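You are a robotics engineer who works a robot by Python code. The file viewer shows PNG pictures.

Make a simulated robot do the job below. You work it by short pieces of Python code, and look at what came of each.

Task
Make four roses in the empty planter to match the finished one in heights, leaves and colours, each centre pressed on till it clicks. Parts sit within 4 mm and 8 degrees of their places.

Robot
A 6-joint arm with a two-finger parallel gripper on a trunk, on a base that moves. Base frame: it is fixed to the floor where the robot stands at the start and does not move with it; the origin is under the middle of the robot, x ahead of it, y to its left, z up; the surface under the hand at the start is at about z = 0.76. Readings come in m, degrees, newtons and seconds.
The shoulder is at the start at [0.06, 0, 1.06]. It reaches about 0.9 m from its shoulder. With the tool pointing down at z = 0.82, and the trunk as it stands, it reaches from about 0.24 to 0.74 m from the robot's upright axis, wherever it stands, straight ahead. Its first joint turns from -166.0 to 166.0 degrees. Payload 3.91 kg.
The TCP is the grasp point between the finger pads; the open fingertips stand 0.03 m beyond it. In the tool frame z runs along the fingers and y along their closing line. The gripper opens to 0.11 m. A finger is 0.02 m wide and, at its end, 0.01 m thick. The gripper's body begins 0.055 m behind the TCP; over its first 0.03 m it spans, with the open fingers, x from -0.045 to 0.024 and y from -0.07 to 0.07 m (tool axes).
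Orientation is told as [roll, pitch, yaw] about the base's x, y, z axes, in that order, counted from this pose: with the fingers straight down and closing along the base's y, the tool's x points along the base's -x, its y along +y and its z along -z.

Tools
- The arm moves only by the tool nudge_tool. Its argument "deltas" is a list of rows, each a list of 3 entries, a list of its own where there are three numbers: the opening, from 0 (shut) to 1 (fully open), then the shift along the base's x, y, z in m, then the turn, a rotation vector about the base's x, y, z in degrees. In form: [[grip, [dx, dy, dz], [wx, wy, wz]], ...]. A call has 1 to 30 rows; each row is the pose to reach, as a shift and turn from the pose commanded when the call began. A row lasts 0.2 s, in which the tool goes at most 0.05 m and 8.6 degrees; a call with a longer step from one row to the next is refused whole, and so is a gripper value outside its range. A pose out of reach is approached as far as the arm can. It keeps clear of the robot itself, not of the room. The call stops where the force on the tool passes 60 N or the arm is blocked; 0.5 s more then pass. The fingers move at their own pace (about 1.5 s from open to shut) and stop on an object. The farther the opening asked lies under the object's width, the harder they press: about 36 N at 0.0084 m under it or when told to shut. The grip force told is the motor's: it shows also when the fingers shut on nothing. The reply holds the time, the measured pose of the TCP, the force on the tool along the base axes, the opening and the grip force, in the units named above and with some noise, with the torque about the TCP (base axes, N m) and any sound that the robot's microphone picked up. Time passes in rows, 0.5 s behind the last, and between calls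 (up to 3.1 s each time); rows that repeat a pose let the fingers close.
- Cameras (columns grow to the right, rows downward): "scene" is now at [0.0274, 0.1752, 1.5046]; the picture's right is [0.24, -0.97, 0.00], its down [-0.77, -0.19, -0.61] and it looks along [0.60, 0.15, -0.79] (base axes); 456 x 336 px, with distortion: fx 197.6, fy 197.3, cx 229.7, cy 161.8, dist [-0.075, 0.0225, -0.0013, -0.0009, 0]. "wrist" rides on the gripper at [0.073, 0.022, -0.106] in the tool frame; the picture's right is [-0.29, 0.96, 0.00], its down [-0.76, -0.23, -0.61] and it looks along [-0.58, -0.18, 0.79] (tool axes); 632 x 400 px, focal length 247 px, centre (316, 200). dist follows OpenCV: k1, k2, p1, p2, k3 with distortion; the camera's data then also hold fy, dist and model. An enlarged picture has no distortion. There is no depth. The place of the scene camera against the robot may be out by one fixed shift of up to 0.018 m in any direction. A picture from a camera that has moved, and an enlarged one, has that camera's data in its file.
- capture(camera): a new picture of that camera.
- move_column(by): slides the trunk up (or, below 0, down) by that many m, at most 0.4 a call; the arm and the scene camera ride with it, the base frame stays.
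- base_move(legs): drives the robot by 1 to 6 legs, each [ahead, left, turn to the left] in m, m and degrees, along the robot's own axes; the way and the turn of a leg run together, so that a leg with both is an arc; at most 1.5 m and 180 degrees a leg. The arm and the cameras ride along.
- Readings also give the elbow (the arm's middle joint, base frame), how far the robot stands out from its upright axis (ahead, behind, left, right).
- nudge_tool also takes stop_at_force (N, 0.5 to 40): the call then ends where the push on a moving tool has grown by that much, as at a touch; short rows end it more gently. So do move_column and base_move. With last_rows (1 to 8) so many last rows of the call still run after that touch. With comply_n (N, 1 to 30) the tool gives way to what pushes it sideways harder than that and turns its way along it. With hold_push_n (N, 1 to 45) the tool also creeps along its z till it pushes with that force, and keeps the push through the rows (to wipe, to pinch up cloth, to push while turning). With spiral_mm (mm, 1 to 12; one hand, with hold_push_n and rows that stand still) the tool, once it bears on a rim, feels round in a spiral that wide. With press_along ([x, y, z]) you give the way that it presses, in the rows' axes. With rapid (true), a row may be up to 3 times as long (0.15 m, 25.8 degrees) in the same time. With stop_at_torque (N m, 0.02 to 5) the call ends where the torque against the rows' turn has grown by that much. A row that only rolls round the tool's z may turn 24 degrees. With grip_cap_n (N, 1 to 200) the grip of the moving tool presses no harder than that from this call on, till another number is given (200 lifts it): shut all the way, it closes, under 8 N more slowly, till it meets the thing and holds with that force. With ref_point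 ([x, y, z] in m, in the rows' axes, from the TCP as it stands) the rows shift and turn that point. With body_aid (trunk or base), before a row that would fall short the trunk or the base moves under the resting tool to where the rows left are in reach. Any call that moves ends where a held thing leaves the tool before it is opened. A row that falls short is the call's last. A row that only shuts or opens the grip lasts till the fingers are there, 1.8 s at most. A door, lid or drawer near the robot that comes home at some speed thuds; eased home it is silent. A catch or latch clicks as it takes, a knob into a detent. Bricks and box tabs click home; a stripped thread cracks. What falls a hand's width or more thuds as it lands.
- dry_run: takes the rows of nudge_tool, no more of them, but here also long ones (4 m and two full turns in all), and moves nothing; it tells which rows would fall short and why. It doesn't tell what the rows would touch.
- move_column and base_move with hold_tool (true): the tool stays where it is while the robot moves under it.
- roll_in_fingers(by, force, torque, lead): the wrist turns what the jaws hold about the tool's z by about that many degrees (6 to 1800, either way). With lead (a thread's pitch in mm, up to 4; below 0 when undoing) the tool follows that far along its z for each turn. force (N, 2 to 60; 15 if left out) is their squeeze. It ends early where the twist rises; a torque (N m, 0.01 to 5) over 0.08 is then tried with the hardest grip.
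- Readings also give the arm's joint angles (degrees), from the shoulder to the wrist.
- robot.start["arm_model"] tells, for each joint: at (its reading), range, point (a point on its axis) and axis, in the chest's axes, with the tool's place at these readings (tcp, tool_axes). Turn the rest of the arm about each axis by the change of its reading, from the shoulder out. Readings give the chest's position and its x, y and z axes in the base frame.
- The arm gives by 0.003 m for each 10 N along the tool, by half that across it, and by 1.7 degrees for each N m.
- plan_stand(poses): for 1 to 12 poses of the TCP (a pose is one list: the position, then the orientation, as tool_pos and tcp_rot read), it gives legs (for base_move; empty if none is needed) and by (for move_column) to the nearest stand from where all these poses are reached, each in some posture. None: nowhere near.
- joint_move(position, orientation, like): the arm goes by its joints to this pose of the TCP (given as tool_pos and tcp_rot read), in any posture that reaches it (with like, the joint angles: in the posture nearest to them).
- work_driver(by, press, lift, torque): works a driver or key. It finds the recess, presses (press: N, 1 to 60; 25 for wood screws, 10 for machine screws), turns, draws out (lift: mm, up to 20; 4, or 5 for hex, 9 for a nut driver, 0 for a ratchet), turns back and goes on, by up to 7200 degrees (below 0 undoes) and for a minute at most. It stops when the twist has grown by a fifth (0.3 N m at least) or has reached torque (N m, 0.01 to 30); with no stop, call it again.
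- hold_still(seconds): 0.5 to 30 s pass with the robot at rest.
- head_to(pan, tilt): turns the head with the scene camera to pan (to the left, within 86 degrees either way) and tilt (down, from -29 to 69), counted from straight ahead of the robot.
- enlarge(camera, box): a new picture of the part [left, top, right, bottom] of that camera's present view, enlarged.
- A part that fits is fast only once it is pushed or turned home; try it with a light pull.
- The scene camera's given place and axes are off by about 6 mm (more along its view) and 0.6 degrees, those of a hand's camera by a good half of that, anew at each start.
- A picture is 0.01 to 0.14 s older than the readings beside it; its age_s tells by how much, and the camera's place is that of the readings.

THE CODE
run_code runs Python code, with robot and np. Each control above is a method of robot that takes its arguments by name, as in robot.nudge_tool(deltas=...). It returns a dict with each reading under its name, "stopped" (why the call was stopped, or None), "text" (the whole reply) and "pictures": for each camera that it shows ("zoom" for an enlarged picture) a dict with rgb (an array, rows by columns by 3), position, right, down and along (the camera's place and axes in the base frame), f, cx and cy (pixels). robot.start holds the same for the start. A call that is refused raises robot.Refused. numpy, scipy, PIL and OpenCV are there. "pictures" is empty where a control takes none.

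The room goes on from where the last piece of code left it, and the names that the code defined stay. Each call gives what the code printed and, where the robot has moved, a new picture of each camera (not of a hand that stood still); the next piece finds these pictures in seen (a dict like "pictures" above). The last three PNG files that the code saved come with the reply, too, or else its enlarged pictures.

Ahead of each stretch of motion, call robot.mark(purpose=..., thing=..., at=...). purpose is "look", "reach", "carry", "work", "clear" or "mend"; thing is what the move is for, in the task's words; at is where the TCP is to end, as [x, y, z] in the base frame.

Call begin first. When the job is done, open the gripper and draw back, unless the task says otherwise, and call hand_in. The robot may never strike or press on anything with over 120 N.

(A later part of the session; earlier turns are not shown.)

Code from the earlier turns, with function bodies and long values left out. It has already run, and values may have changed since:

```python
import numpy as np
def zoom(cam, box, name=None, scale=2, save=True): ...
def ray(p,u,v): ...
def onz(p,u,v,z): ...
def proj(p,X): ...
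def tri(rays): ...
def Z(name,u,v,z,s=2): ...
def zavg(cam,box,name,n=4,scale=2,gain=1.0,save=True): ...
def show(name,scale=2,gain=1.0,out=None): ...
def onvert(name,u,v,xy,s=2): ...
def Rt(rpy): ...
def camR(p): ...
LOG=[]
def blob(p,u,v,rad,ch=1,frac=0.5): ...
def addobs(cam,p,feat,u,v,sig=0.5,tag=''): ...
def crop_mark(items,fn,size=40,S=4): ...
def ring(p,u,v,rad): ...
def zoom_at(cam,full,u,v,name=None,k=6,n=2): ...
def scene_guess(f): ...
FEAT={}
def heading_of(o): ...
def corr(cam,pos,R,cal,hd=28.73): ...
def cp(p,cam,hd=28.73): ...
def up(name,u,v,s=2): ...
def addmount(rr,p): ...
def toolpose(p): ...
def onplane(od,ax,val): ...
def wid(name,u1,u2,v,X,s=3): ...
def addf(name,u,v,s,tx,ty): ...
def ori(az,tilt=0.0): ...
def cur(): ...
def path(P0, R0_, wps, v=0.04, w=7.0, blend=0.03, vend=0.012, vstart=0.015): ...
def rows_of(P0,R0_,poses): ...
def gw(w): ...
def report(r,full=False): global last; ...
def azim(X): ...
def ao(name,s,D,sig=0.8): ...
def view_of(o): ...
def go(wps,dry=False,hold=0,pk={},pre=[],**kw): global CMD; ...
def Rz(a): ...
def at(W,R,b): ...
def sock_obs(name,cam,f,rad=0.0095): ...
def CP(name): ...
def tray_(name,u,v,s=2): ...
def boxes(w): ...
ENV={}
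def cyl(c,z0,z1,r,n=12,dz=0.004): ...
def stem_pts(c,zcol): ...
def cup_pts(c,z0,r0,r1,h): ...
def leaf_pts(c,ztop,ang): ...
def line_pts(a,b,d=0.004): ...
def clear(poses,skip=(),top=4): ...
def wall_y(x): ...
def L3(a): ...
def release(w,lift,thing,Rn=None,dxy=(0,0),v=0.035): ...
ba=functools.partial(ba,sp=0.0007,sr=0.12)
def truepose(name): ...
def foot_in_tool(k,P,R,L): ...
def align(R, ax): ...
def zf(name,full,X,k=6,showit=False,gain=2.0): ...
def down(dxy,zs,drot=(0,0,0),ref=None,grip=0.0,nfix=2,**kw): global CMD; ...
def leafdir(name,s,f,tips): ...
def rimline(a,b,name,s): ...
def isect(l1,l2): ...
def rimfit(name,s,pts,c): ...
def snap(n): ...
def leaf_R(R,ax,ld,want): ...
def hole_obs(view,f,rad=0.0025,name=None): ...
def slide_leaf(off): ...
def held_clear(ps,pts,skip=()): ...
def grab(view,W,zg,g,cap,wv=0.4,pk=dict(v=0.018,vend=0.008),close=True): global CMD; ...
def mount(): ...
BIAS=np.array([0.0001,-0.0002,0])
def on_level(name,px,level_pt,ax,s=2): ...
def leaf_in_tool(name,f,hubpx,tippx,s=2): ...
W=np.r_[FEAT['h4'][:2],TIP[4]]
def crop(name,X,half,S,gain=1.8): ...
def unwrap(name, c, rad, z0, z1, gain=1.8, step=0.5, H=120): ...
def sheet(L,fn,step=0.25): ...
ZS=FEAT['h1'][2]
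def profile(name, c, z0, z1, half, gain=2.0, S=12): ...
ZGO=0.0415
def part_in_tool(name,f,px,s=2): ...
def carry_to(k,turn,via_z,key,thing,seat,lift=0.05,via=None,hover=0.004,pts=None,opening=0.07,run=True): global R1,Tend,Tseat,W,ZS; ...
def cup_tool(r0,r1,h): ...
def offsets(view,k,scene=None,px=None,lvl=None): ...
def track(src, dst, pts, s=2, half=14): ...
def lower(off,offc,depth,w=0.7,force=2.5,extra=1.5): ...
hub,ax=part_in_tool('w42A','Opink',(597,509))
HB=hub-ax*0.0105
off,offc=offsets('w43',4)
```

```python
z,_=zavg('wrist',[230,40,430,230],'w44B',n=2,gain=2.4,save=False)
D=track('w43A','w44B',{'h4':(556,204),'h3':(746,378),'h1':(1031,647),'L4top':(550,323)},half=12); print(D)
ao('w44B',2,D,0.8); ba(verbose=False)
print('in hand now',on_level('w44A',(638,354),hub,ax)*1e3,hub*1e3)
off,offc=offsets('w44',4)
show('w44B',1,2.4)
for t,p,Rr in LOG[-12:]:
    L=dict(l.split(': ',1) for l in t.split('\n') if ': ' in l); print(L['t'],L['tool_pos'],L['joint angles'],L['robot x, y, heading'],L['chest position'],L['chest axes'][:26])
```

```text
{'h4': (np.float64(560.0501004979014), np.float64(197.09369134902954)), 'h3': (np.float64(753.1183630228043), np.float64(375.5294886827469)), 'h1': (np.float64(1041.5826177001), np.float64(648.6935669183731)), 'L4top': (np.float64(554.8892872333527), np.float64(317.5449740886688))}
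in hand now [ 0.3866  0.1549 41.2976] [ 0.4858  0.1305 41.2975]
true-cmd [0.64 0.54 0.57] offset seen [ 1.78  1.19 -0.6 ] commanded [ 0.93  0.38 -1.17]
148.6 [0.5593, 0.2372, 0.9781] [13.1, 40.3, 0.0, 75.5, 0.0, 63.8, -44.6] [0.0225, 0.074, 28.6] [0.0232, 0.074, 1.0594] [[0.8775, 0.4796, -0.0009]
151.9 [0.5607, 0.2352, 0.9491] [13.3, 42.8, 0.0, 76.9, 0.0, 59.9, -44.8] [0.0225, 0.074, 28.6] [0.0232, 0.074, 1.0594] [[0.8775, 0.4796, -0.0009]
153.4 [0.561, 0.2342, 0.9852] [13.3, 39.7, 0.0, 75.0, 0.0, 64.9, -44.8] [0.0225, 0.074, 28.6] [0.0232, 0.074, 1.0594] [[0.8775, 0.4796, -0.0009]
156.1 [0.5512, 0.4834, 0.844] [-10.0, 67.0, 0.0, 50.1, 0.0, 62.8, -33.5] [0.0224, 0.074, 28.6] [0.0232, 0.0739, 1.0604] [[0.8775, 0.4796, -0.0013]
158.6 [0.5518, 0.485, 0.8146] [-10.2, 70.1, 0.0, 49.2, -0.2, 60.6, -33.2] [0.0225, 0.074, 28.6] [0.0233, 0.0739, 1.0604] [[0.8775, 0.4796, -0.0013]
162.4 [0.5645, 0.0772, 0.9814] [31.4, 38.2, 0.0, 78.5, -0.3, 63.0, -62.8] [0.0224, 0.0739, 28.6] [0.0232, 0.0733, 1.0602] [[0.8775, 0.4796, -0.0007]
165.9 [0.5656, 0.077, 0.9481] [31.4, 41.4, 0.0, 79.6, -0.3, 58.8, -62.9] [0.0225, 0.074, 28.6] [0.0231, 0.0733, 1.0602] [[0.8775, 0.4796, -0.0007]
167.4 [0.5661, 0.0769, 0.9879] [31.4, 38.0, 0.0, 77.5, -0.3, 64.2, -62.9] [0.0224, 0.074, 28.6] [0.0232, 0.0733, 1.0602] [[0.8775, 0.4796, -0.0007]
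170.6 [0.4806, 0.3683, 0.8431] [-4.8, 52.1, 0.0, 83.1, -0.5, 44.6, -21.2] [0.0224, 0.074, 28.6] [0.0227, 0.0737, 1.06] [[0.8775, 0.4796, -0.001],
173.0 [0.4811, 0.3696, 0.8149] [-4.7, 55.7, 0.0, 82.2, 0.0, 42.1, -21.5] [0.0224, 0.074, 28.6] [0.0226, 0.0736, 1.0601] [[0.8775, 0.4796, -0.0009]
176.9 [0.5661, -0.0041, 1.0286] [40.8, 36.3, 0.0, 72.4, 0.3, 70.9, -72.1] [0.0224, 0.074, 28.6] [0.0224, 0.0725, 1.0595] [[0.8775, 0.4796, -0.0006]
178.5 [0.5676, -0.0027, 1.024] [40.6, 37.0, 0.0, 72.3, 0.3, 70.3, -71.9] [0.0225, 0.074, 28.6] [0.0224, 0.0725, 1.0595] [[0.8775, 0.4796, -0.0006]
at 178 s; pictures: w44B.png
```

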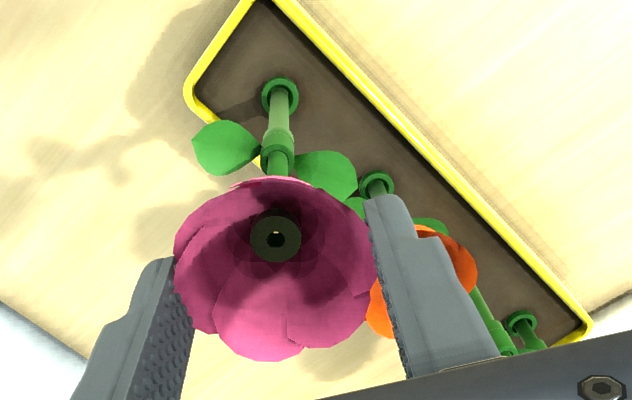

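```python
def retry(off,offc,depth,w=0.55,force=2.5):
    o=w*off+(1-w)*offc
    st=[-0.8,0,1,1.5,1.5,1.5]; rem=o[2]*1e3+depth+1.5-sum(st); tail=[2,1.5,1] if rem>6 else []
    n=int(np.ceil((rem-sum(tail))/4)); st+=[(rem-sum(tail))/n]*n+tail
    r=down(-o[:2],-np.cumsum(st)*1e-3,stop_at_force=force)
    P,R=cur(); print('part bottom above socket top, mm',((P+R@HB)[2]-ZS)*1e3,(P+R@HB)); return r
r=retry(off,offc,26.5)
snap(45); z,_=zavg('wrist',[235,105,385,215],'w45A',n=2,gain=3)
```

```text
t: 182.0 | tool_pos: [0.5661, -0.0027, 0.9974] | tcp_rot: [-0.2, -0.3, 59.7] | ft_force: [0.9, 0.4, 0.3] | moment: [0.02, -0.01, 0.02] | width: 0.0545 | gripper_force: 8.9 | joint angles: [40.7, 38.6, 0.0, 74.5, 0.3, 66.5, -72.0] | joints allow a turn about the tool's z of: [240.0, -100.0] | stopped in row 14: the force on the tool changed by as much as was asked; the commanded pose now lies on the row's line, as far along as the tool got
  pose [ 0.566  -0.0013  0.9984] [-0.26 -0.36 59.87] stopped: stopped in row 14: the force on the tool changed by as much as was asked; the commanded pose now lies on the row's line, as far along as the tool got
  err mm [0.36 0.97 2.19] deg [ 0.11 -0.46 -0.43] 14 rows
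part bottom above socket top, mm 129.31906420333837 [ 0.5661 -0.0015  0.9466]
at 182 s; pictures: scene, wrist, w45A.png
```

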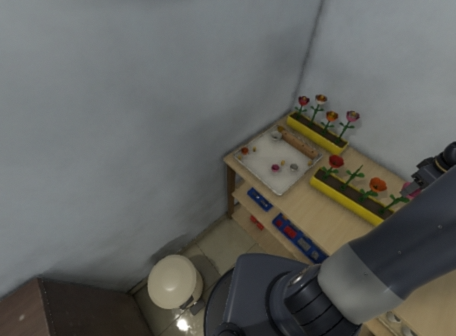

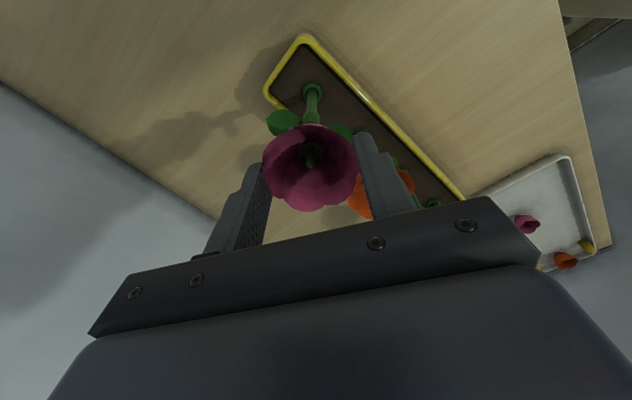

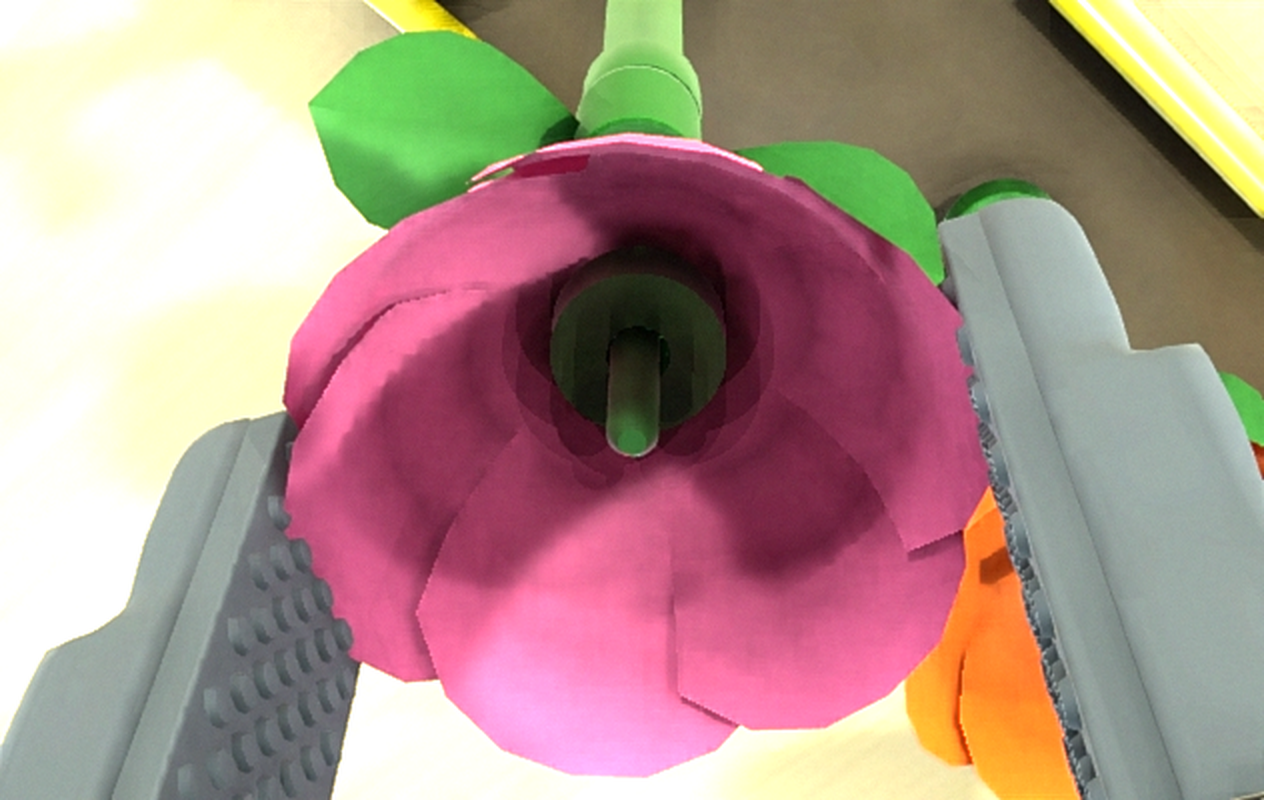

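```python
ENV['o4']=cup_pts(FEAT['h4'],ZS+0.134,0.009,0.0295,0.031)
r=release(0.07,0.04,'pink outer petals')
g=gw(0.070)
Rg=ori(-1.5,16); GW=FEAT['Owhite']+[0,0,0.0205]; T=at(GW,Rg,np.array([0,0,0.021]))-BIAS
robot.mark(purpose='reach', thing='white outer petals', at=L3(T))
wps=[(np.array([0.585,0.25,1.035]),ori(25,8),g),(T+[-0.005,-0.02,0.11],Rg,g),(T+[0,0,0.028],Rg,g)]
ps=go(wps+[(T,Rg,g)],dry=True); ps=go(wps,dry=True); o=clear(ps); clear([(T,Rg,g)])
```

```text
t: 183.4 | tool_pos: [0.5648, -0.0017, 1.0381] | tcp_rot: [-0.2, -0.3, 59.7] | ft_force: [1.0, 0.6, 0.2] | moment: [0.02, -0.01, -0.01] | width: 0.0705 | gripper_force: 0.0 | joint angles: [40.7, 35.8, 0.0, 71.6, 0.2, 72.2, -72.0] | joints allow a turn about the tool's z of: [240.0, -100.0]
  pose [ 0.5638 -0.0011  1.0378] [-0.18 -0.33 59.87] stopped: None
  err mm [-1.9   1.11 -0.57] deg [ 0.13 -0.37 -0.43] 4 rows
20 rows; every row is in reach
19 rows; every row is in reach
clearance mm: [('Owhite', np.float64(12.1), 'tip', 18), ('o4', np.float64(25.5), 'tip', 1), ('rack', np.float64(26.7), 'tip', 18), ('wall', np.float64(26.8), 'body2', 18)]
clearance mm: [('Owhite', np.float64(4.5), 'tip', 0), ('rack', np.float64(14.6), 'tip', 0), ('rim', np.float64(20.0), 'tip', 0), ('wall', np.float64(26.8), 'body2', 0)]
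at 183 s; pictures: scene, wrist
```

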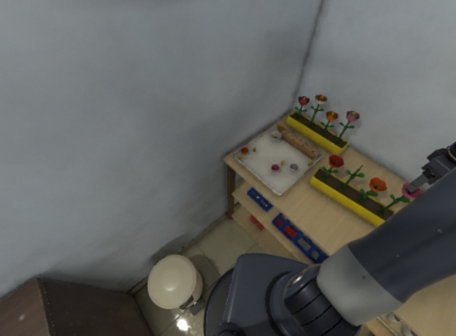

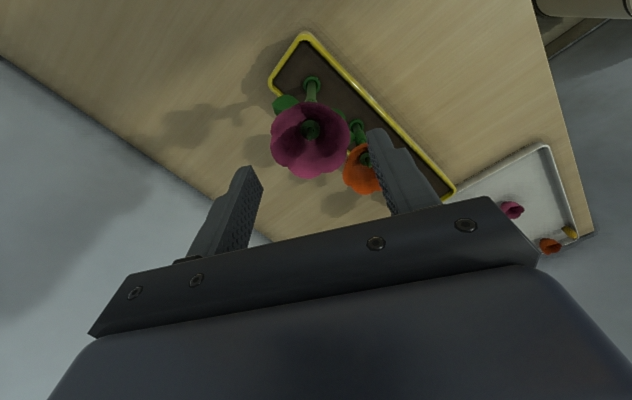

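```python
r=go(wps,hold=1); snap(46)
z,_=zavg('wrist',[130,10,470,230],'w46A',n=2,gain=2.0)
```

```text
t: 188.4 | tool_pos: [0.6412, 0.5446, 0.839] | tcp_rot: [-0.1, -16.1, -1.7] | ft_force: [-0.3, 0.5, 0.2] | moment: [0.0, 0.01, 0.0] | width: 0.0705 | gripper_force: 0.1 | joint angles: [-12.4, 81.4, 0.0, 21.7, -12.0, 65.3, 46.8] | joints allow a turn about the tool's z of: [120.0, -220.0]
  pose [0.6405 0.5451 0.8396] [ -0.09 -16.12  -1.69] stopped: None
  err mm [ 0.11 -0.43 -1.88] deg [-0.09 -0.12 -0.22] 20 rows
at 188 s; pictures: scene, wrist, w46A.png
```

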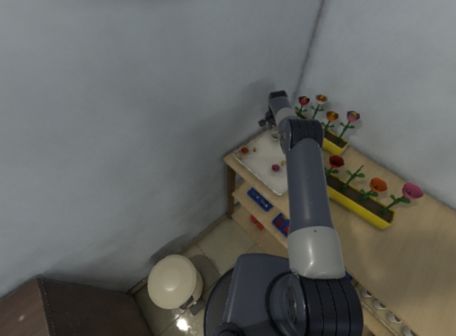

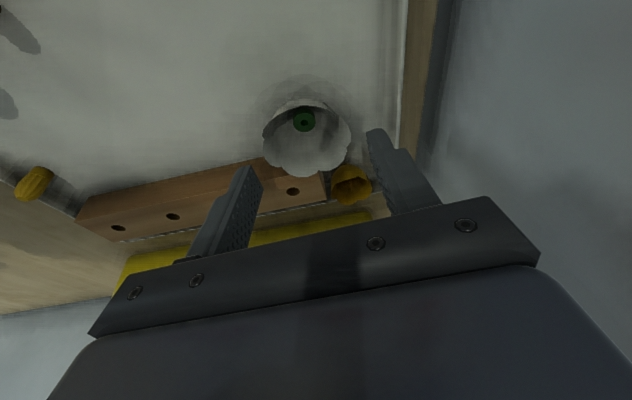

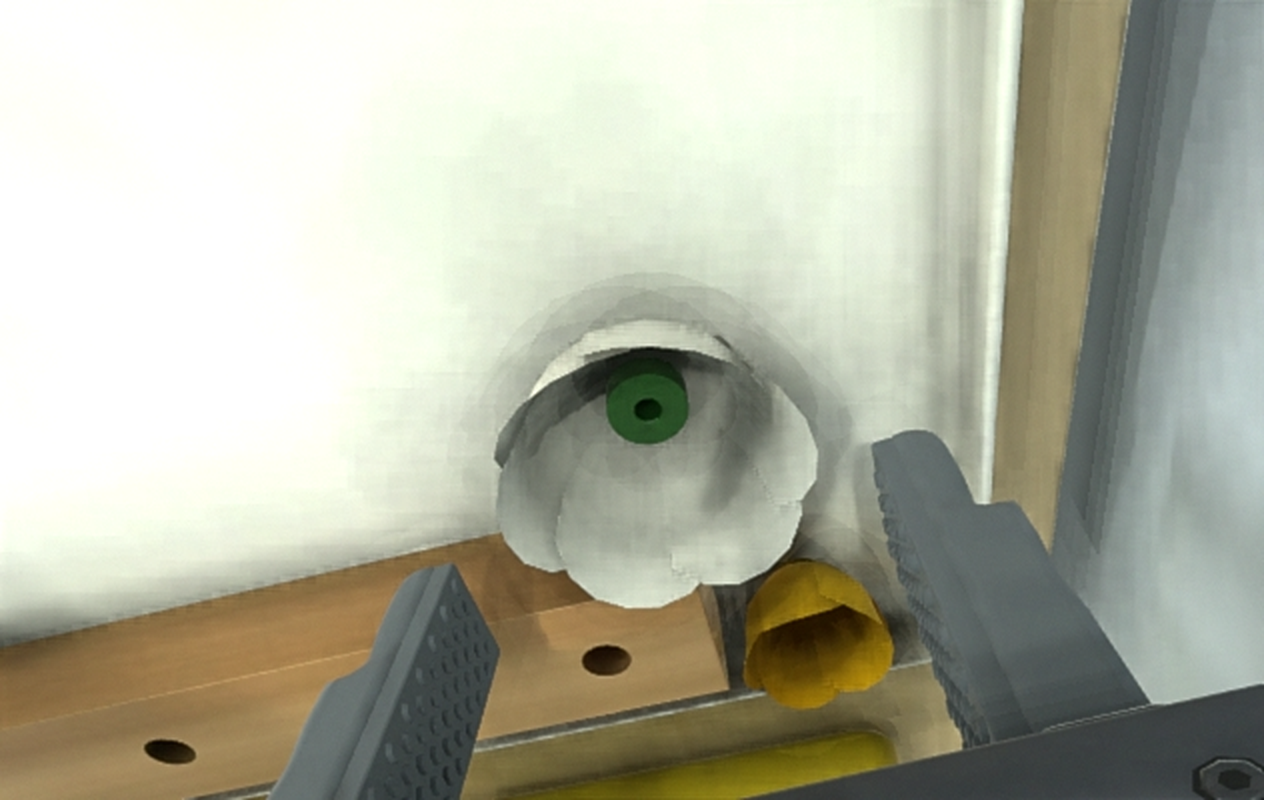

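```python
ao('w46A',2,{'Owhite':(648,409),'s1hole':(606,660),'s3hole':(169,751)},0.8)
ba(verbose=False); print(FEAT['Owhite'])
print('rack corners',Z('w46A',697,587,FEAT['s1hole'][2]),Z('w46A',728,689,FEAT['s1hole'][2]))
r=grab('w46',FEAT['Owhite']+[0,0,0.0205],0.021,gw(0.068),10,wv=0.5)
snap(47); z,_=zavg('wrist',[180,20,460,230],'w47A',n=2,gain=2.2)
```

```text
[0.6462 0.5451 0.7729]
rack corners [0.678  0.5432 0.7916] [0.715  0.5394 0.7916]
true-cmd [ 0.3659  0.537  -1.9691] shift [ -0.2294  -0.4654 -26.9296]
clearance mm: [('Owhite', np.float64(4.0), 'tip', 1), ('rack', np.float64(14.8), 'tip', 2), ('rim', np.float64(21.8), 'tip', 2), ('wall', np.float64(27.2), 'body2', 0)]
t: 190.8 | tool_pos: [0.6402, 0.5444, 0.8131] | tcp_rot: [-0.3, -16.3, -1.6] | ft_force: [-0.8, 1.1, 0.8] | mean force: [-0.06, -0.1, -0.15] | moment: [0.03, -0.01, -0.01] | width: 0.0556 | gripper_force: 8.6 | joint angles: [-12.6, 84.0, 0.0, 21.1, -12.5, 63.7, 47.4] | joints allow a turn about the tool's z of: [120.0, -220.0]
  pose [0.6391 0.5461 0.8136] [ -0.34 -16.19  -1.57] stopped: None
  err [-1.0548  0.9871 -0.9427]
at 191 s; pictures: scene, wrist, w47A.png
```

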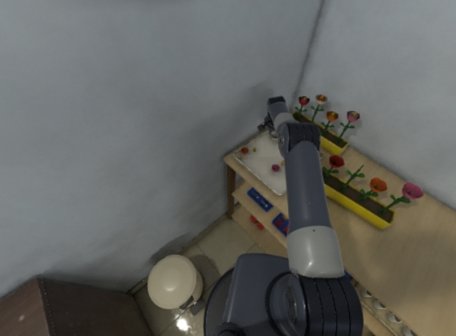

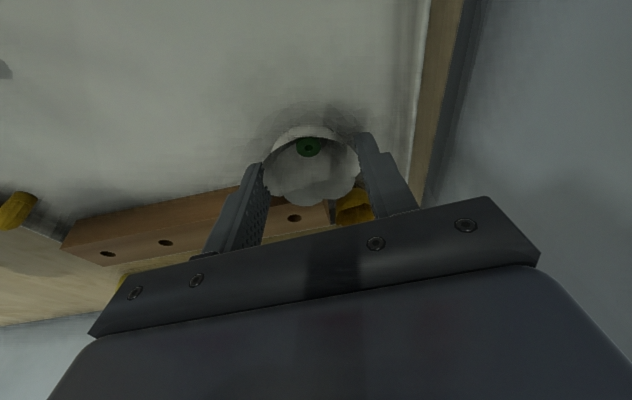

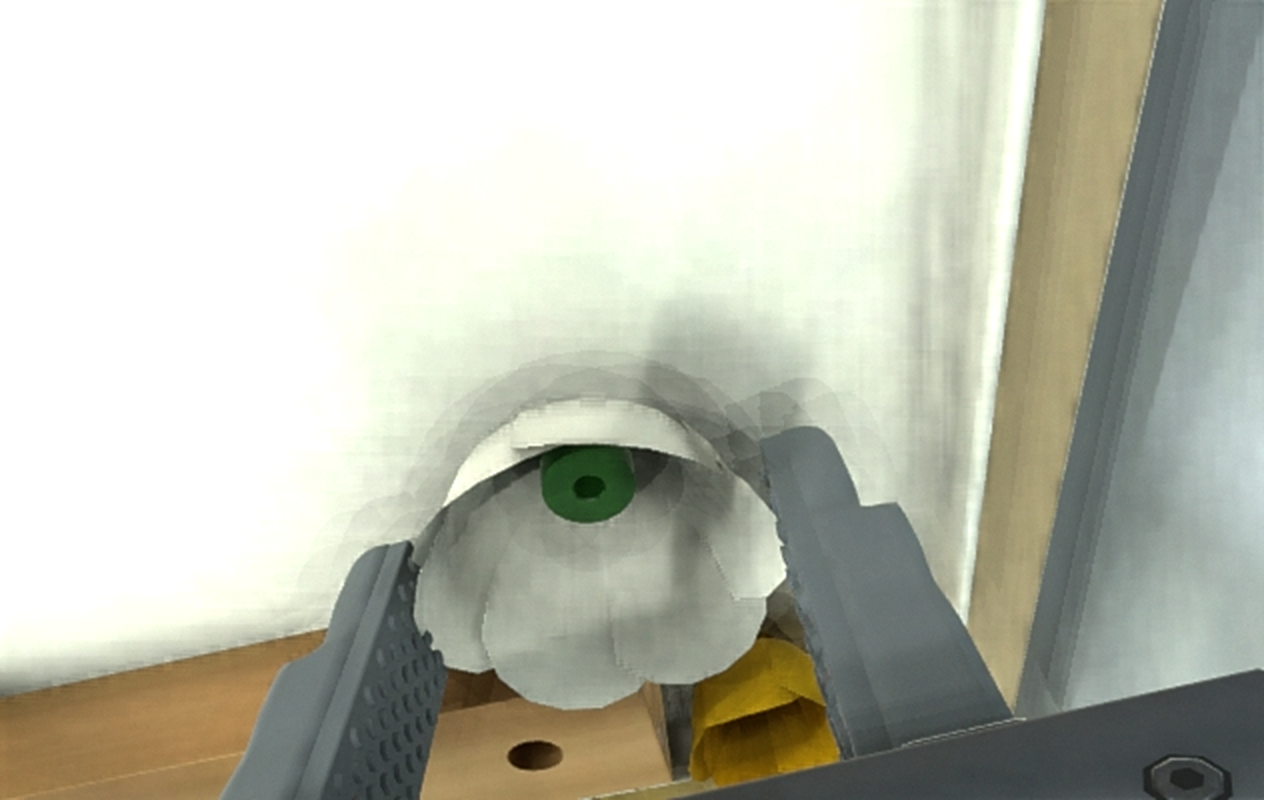

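```python
ao('w47A',2,{'s1hole':(536,755)},0.8); hole_obs('w47','s3hole',rad=0.004); ba(verbose=False)
hub,ax=part_in_tool('w47A','Owhite',(589,487)); HB=hub-ax*0.0105; HELDW=0.056
r=carry_to(2,1.8,1.035,'Owhite','white outer petals',0,via=[0.58,0.33,0],lift=0.06,pts=cup_tool(0.008,0.0295,0.036))
snap(48)
z,_=zavg('wrist',[150,10,470,210],'w48A',n=2,gain=2.2)
zf('s48A','s48',W-[0,0,0.02],showit=True)
```

```text
s3hole pred 312.3 201.6 got [307.5 201.6  28. ]
in tool [ 4.9993  0.1618 40.9588] expected [ 5.0101 -0.6884 40.96  ] axis [-0.2792 -0.0048 -0.9602]
16 rows; every row is in reach
clearance mm: [('rack', np.float64(19.2), 'tip', 0), ('wall', np.float64(27.2), 'body2', 1), ('p2', np.float64(35.0), 'tip', 15), ('rim', np.float64(35.5), 'tip', 0)]
clearance mm: [('p2', np.float64(32.1), 'tip', 0), ('o1', np.float64(33.9), 'tip', 0), ('o3', np.float64(34.7), 'tip', 0), ('l2', np.float64(43.3), 'tip', 0)]
held part clearance mm: [('p2', 4.0), ('rack', 24.7), ('Iyellow', 37.8), ('l2', 57.3)]
t: 195.1 | tool_pos: [0.5549, 0.1573, 1.0269] | tcp_rot: [-0.6, -16.2, 0.1] | ft_force: [-0.4, -0.3, -0.3] | mean force: [0.29, 0.05, -0.13] | moment: [0.01, -0.04, 0.03] | width: 0.0556 | gripper_force: 8.4 | joint angles: [21.0, 26.9, 0.0, 89.1, -3.6, 48.0, 9.6] | joints allow a turn about the tool's z of: [160.0, -180.0]
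  pose [0.5559 0.1579 1.0259] [ -0.61 -16.31   0.17] stopped: None
  err mm [ 0.72  0.14 -1.84] deg [-0.31 -0.1  -0.3 ] 18 rows
at 195 s; pictures: scene, wrist, w48A.png, s48A.png
```

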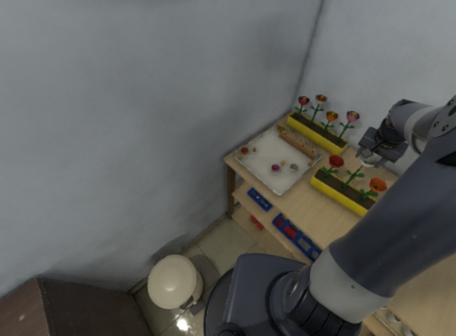

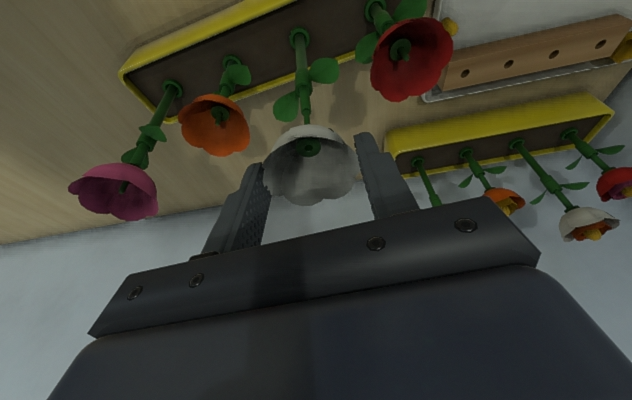

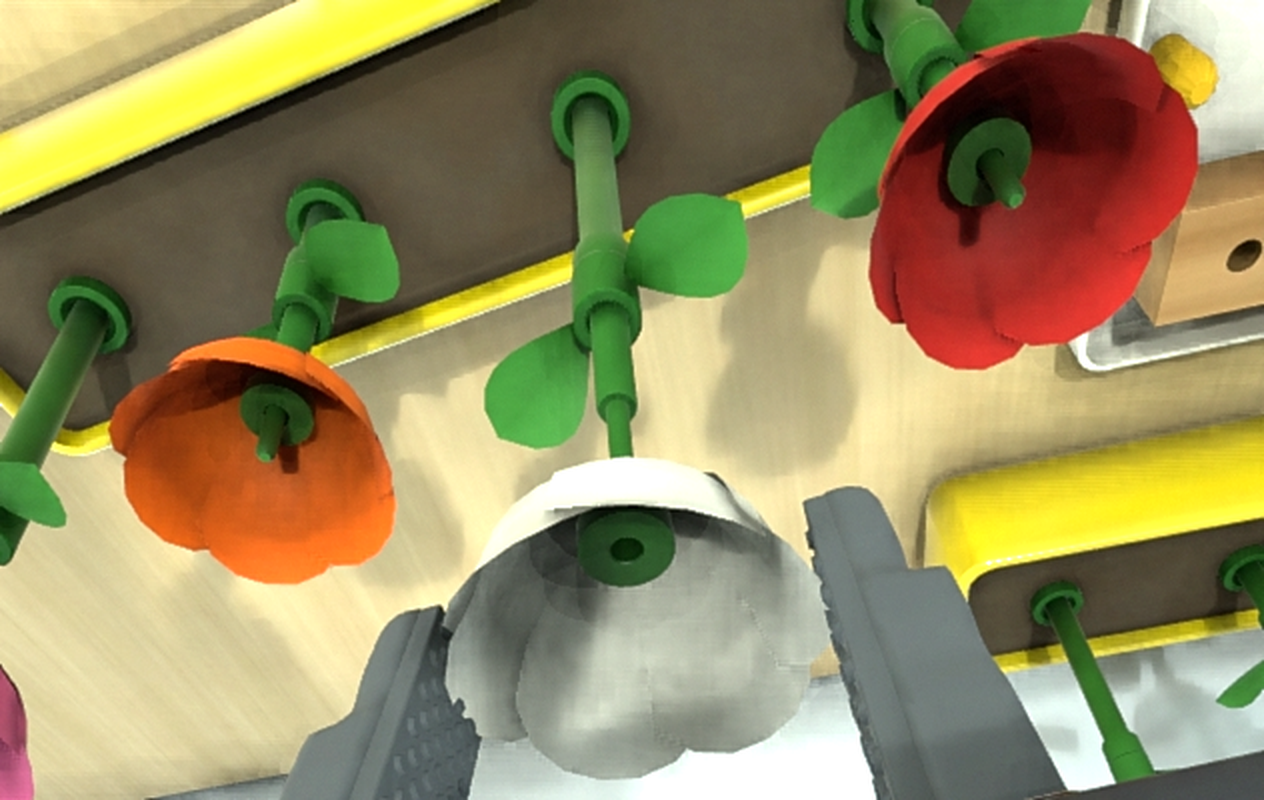

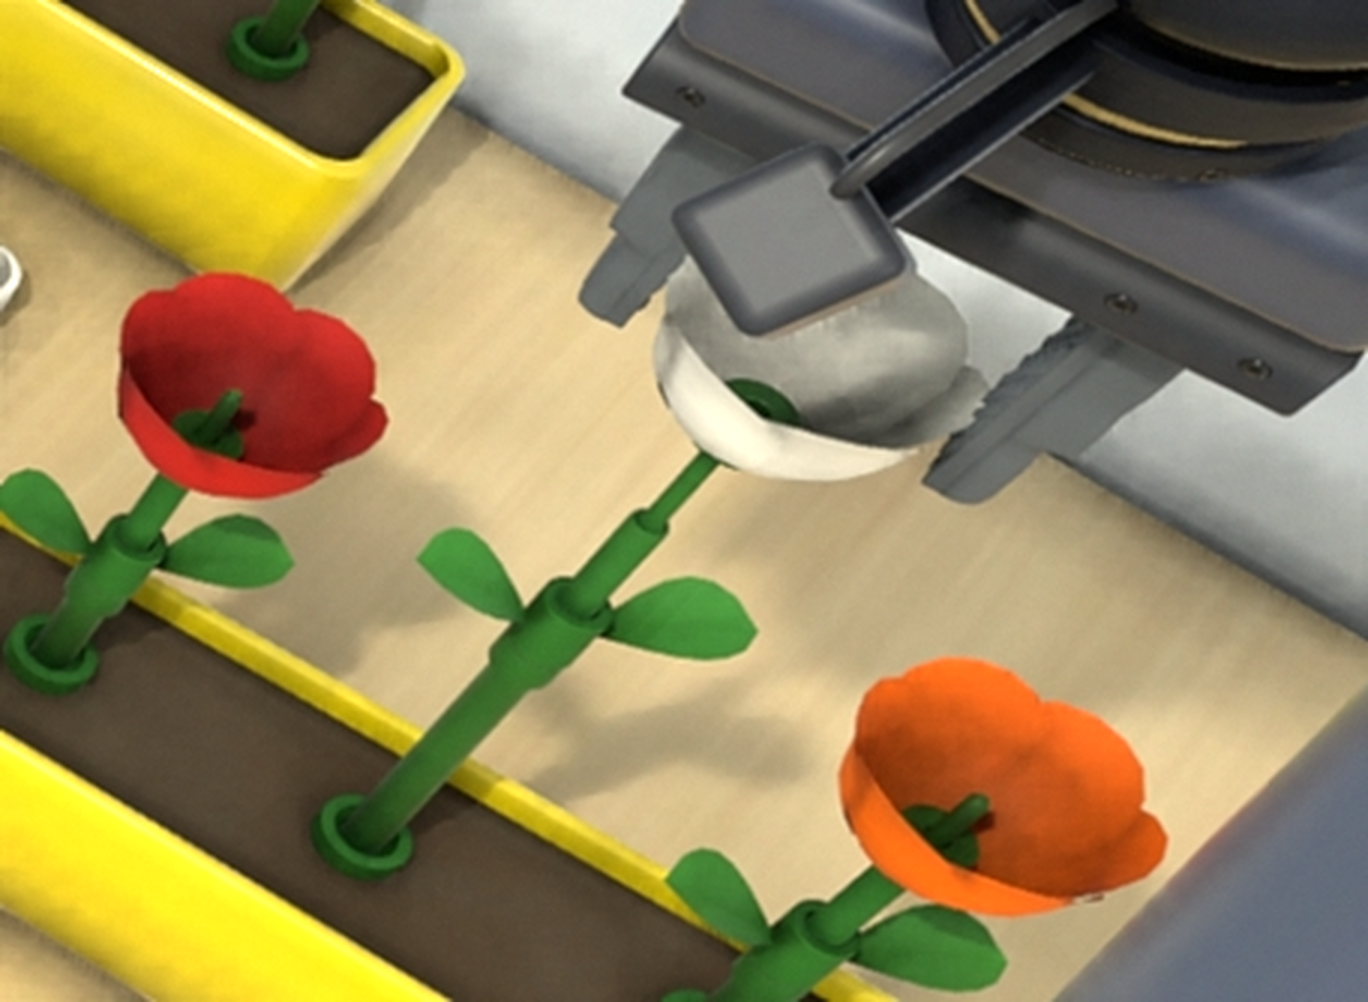

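```python
ao('w48A',2,{'h2':(591,121),'p2sh':(616,408),'h4':(89,319),'p1tip':(1012,195),'p3tip':(266,450),'s4hole':(1244,255),'m4':(1057,607)},0.8)
ba(only=['p2sh','p1tip','p3tip'])
print('in hand now',on_level('w48A',(627,549),hub,ax)*1e3,hub*1e3)
off,offc=offsets('w48',2,'s48A',(759,403))
assert np.linalg.norm(off[:2])<0.003
r=lower(off,offc,26,w=0.5,extra=2.5)
snap(49); z,_=zavg('wrist',[235,105,385,215],'w49A',n=2,gain=2.4)
```

```text
rms 0.53 finger rms 1.14 [0.0296 0.0099]
wrist t [2.47 1.15 0.24] +- [0.17 0.47 0.52]  r [-0.293  0.243  0.267] +- [0.064 0.051 0.046]
 view w46 [ 0.16  0.78 -0.08] [ 0.057 -0.009  0.067]
 view w47 [ 0.44 -0.01 -0.08] [ 0.053 -0.022  0.015]
 view w48 [-0.68 -0.3   0.9 ] [-0.008  0.105  0.045]
 view w5 [0.39 0.26 0.08] [ 0.031 -0.053  0.019]
 view w6 [-0.47  0.53 -0.38] [0.06  0.066 0.017]
 view w7 [ 0.49 -0.13  0.2 ] [-0.005 -0.034 -0.023]
 view w8 [0.49 0.78 0.19] [0.033 0.037 0.064]
 view w9 [ 0.58 -0.21  0.27] [-0.009 -0.057 -0.025]
p1tip [0.5606 0.2377 0.9198] [0.47 0.31 0.88]
p2sh [0.5628 0.1575 0.946 ] [0.38 0.26 0.79]
p3tip [0.5642 0.0774 0.9198] [0.48 0.34 0.88]
  res w16A p3col [0.4 2.8]
in hand now [ 5.0269  0.1725 40.9508] [ 4.9993  0.1618 40.9588]
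true-cmd [-0.09 -0.09 -1.12] offset seen [-0.53 -0.3   2.83] commanded [-0.34 -0.09  3.95]
scene: predicted [[756.9022 409.2642]] seen (759, 403) -> diff mm [1.88 0.24 0.  ]
t: 198.7 | tool_pos: [0.5552, 0.1574, 0.9977] | tcp_rot: [-0.6, -16.2, 0.1] | ft_force: [-0.6, 0.6, 2.0] | moment: [0.02, -0.02, -0.01] | width: 0.0556 | gripper_force: 8.4 | joint angles: [20.9, 29.6, 0.0, 91.1, -4.0, 43.2, 10.1] | joints allow a turn about the tool's z of: [160.0, -180.0] | stopped in row 14: the force on the tool changed by as much as was asked; the commanded pose now lies on the row's line, as far along as the tool got
  pose [0.5554 0.1581 0.9952] [ -0.62 -16.27   0.21] stopped: stopped in row 14: the force on the tool changed by as much as was asked; the commanded pose now lies on the row's line, as far along as the tool got
  err mm [-0.25  0.1  -0.71] deg [-0.32 -0.07 -0.26] 14 rows
part bottom above socket top, mm 126.90785677698413 [0.5621 0.1578 0.944 ]
at 199 s; pictures: scene, wrist, w49A.png
```

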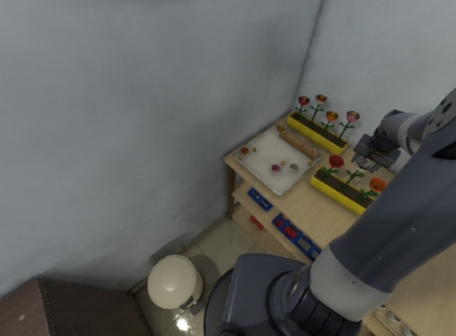

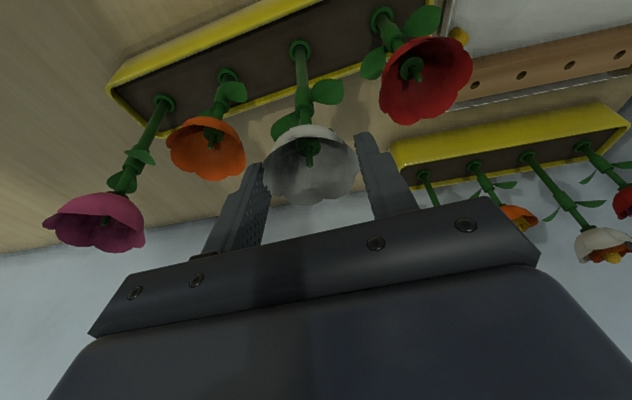

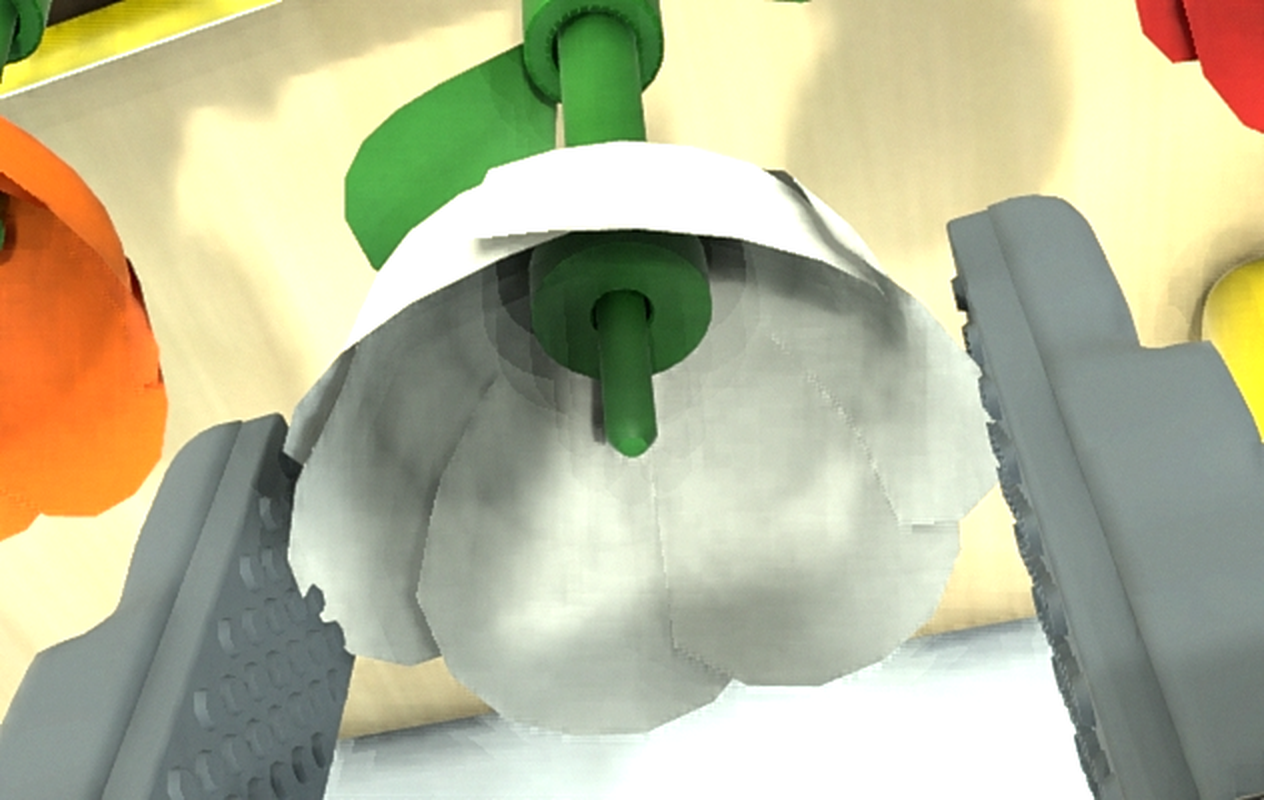

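```python
ENV['o2']=cup_pts(FEAT['h2'],ZS+0.134,0.009,0.0295,0.031)
rk=[np.array(q) for q in [(0.6555,0.3285,0.792),(0.678,0.5432,0.792),(0.7155,0.5394,0.792),(0.6945,0.3245,0.792)]]
ENV['rack']=np.vstack([line_pts(rk[i],rk[(i+1)%4],0.001)-[0,0,dz] for i in range(4) for dz in (0,0.002,0.004,0.007,0.01,0.015,0.02)])
r=release(0.07,0.04,'white outer petals')
g=gw(0.046); ZGI=0.0295+0.012
Rg=ori(42,0); T=at(FEAT['Ipink'],Rg,np.array([0,0,ZGI]))-BIAS
robot.mark(purpose='reach', thing='pink inner petals', at=L3(T))
wps=[(np.array([0.505,0.29,1.025]),ori(20,7),g),(T+[0,-0.012,0.11],Rg,g),(T+[0,0,0.025],Rg,g)]
ps=go(wps,dry=True); o=clear(ps); clear([(T,Rg,g)])
if min(v[0] for k,v in o.items())>0.012:
    r=go(wps,hold=1); snap(50)
    z,_=zavg('wrist',[190,40,440,210],'w50A',n=2,gain=2.2)
```

```text
t: 200.2 | tool_pos: [0.5562, 0.1562, 1.0366] | tcp_rot: [-0.6, -16.2, 0.1] | ft_force: [0.4, 0.5, 0.2] | moment: [0.03, -0.02, 0.01] | width: 0.0697 | gripper_force: 0.1 | joint angles: [20.9, 26.2, 0.0, 88.3, -3.6, 49.4, 9.5] | joints allow a turn about the tool's z of: [160.0, -180.0]
  pose [0.5553 0.1584 1.0358] [ -0.65 -16.38   0.19] stopped: None
  err mm [-0.31  0.42  0.6 ] deg [-0.35 -0.17 -0.29] 4 rows
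13 rows; every row is in reach
clearance mm: [('Ipink', np.float64(14.7), 'tip', 12), ('o2', np.float64(19.0), 'tip', 1), ('c3', np.float64(28.4), 'tip', 12), ('p2', np.float64(32.1), 'tip', 1)]
clearance mm: [('Ipink', np.float64(5.0), 'tip', 0), ('c3', np.float64(22.5), 'tip', 0), ('Iwhite', np.float64(33.0), 'finger', 0), ('rim', np.float64(53.5), 'tip', 0)]
t: 203.3 | tool_pos: [0.4777, 0.4321, 0.84] | tcp_rot: [-0.3, 0.0, 41.8] | ft_force: [-0.2, 0.3, 0.5] | moment: [0.03, 0.0, 0.01] | width: 0.0459 | gripper_force: 0.1 | joint angles: [-10.7, 56.1, 0.0, 74.7, -0.4, 49.0, -2.1] | joints allow a turn about the tool's z of: [170.0, -170.0]
  pose [0.4778 0.4324 0.8401] [-0.24 -0.01 41.66] stopped: None
  err mm [0.83 0.68 1.09] deg [-0.17 -0.17 -0.34] 14 rows
at 203 s; pictures: scene, wrist, w50A.png
```

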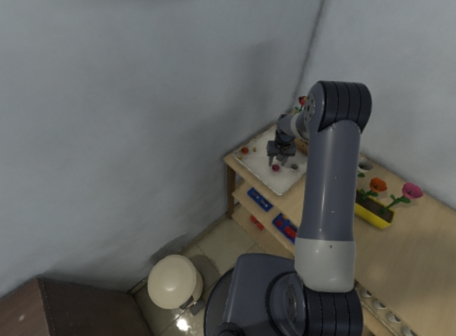

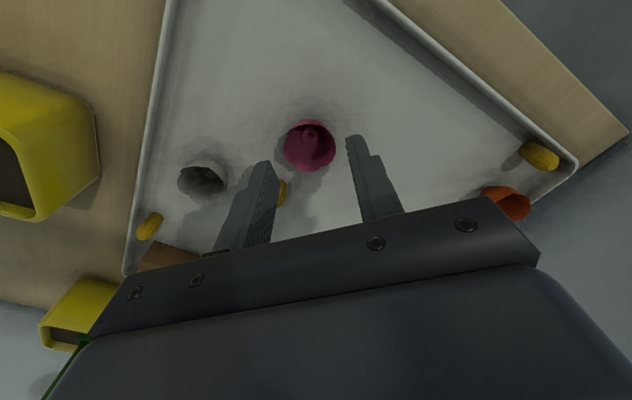

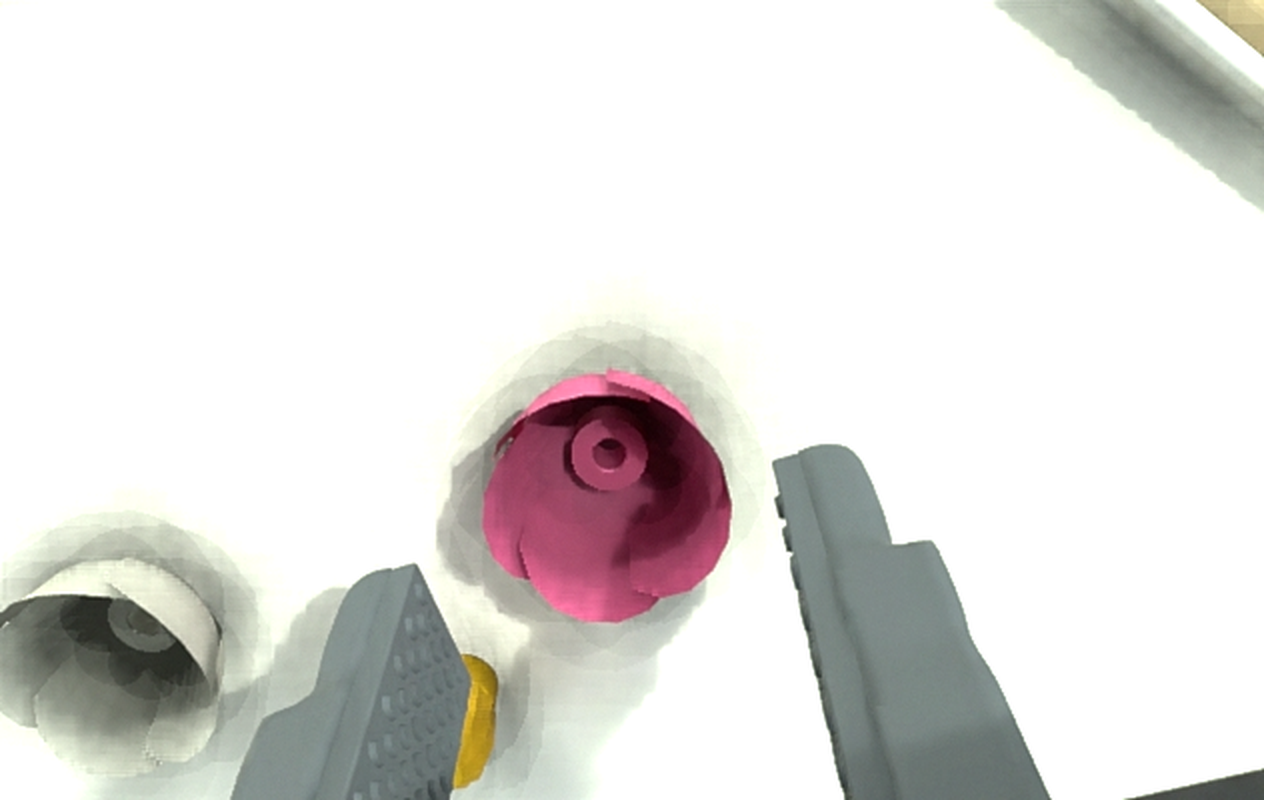

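```python
import inspect
ao('w50A',2,{'Ipink':(609,454)},0.8); ba(verbose=False)
print(FEAT['Ipink'], FEAT['Iwhite'])
show('w50A',2,1.5)
```

```text
[0.4771 0.4315 0.7725] [0.5393 0.3708 0.7726]
at 203 s; pictures: w50A.png
```

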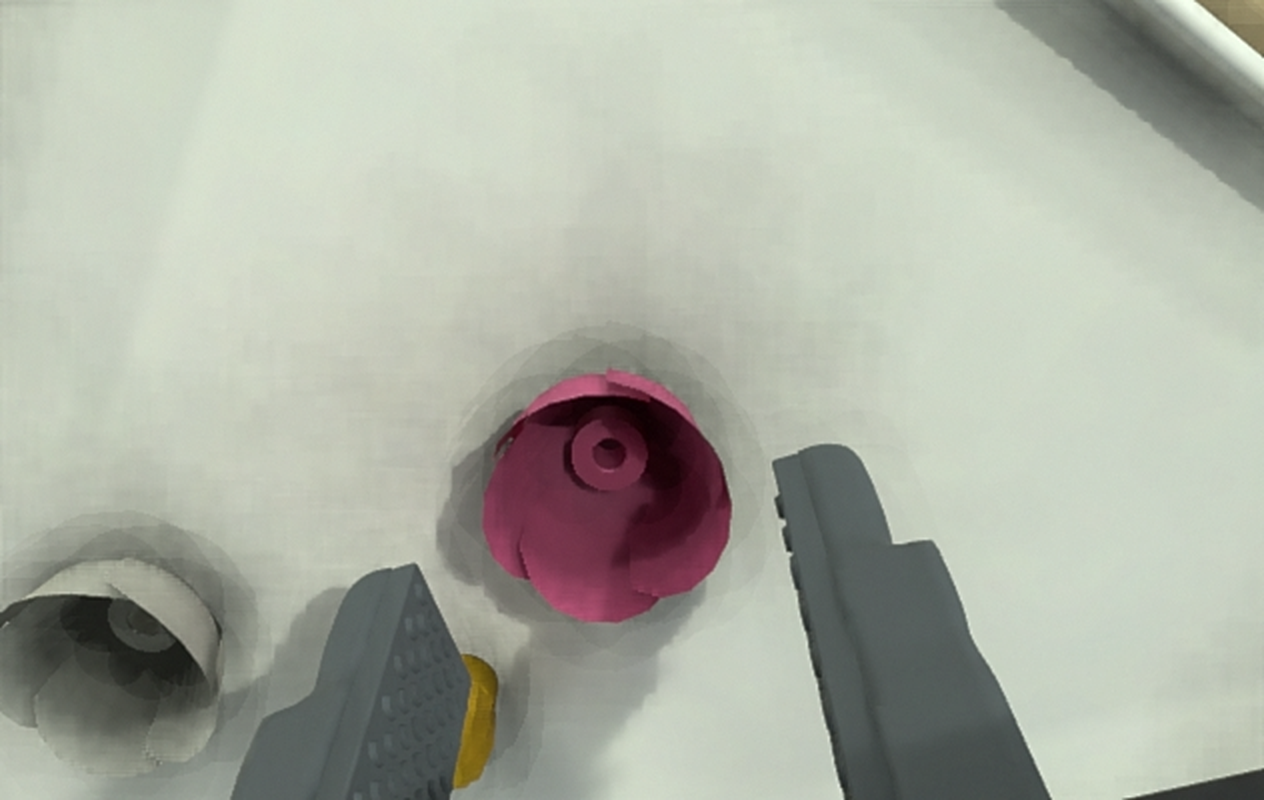

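```python
r=grab('w50',FEAT['Ipink'],ZGI,gw(0.043),10,wv=0.5)
snap(51)
zf('w51A','w51',FEAT['Ipink'],k=4,showit=True,gain=1.6)
```

```text
true-cmd [0.5711 1.0368 1.0452] shift [ -0.3108  -0.5521 -25.5279]
clearance mm: [('Ipink', np.float64(3.3), 'tip', 2), ('c3', np.float64(23.5), 'tip', 1), ('Iwhite', np.float64(34.1), 'finger', 2), ('rim', np.float64(54.3), 'tip', 2)]
t: 205.0 | tool_pos: [0.4789, 0.4308, 0.8134] | tcp_rot: [-0.4, -0.2, 41.6] | ft_force: [0.9, -1.0, 0.3] | mean force: [-0.07, 0.03, -0.02] | moment: [-0.02, -0.02, -0.02] | width: 0.0349 | gripper_force: 8.9 | joint angles: [-10.7, 58.9, 0.0, 74.6, -0.5, 46.3, -2.0] | joints allow a turn about the tool's z of: [170.0, -170.0]
  pose [0.4769 0.4314 0.8139] [-0.42 -0.06 41.68] stopped: None
  err [0.323  0.1612 0.4628]
at 205 s; pictures: scene, wrist, w51A.png
```

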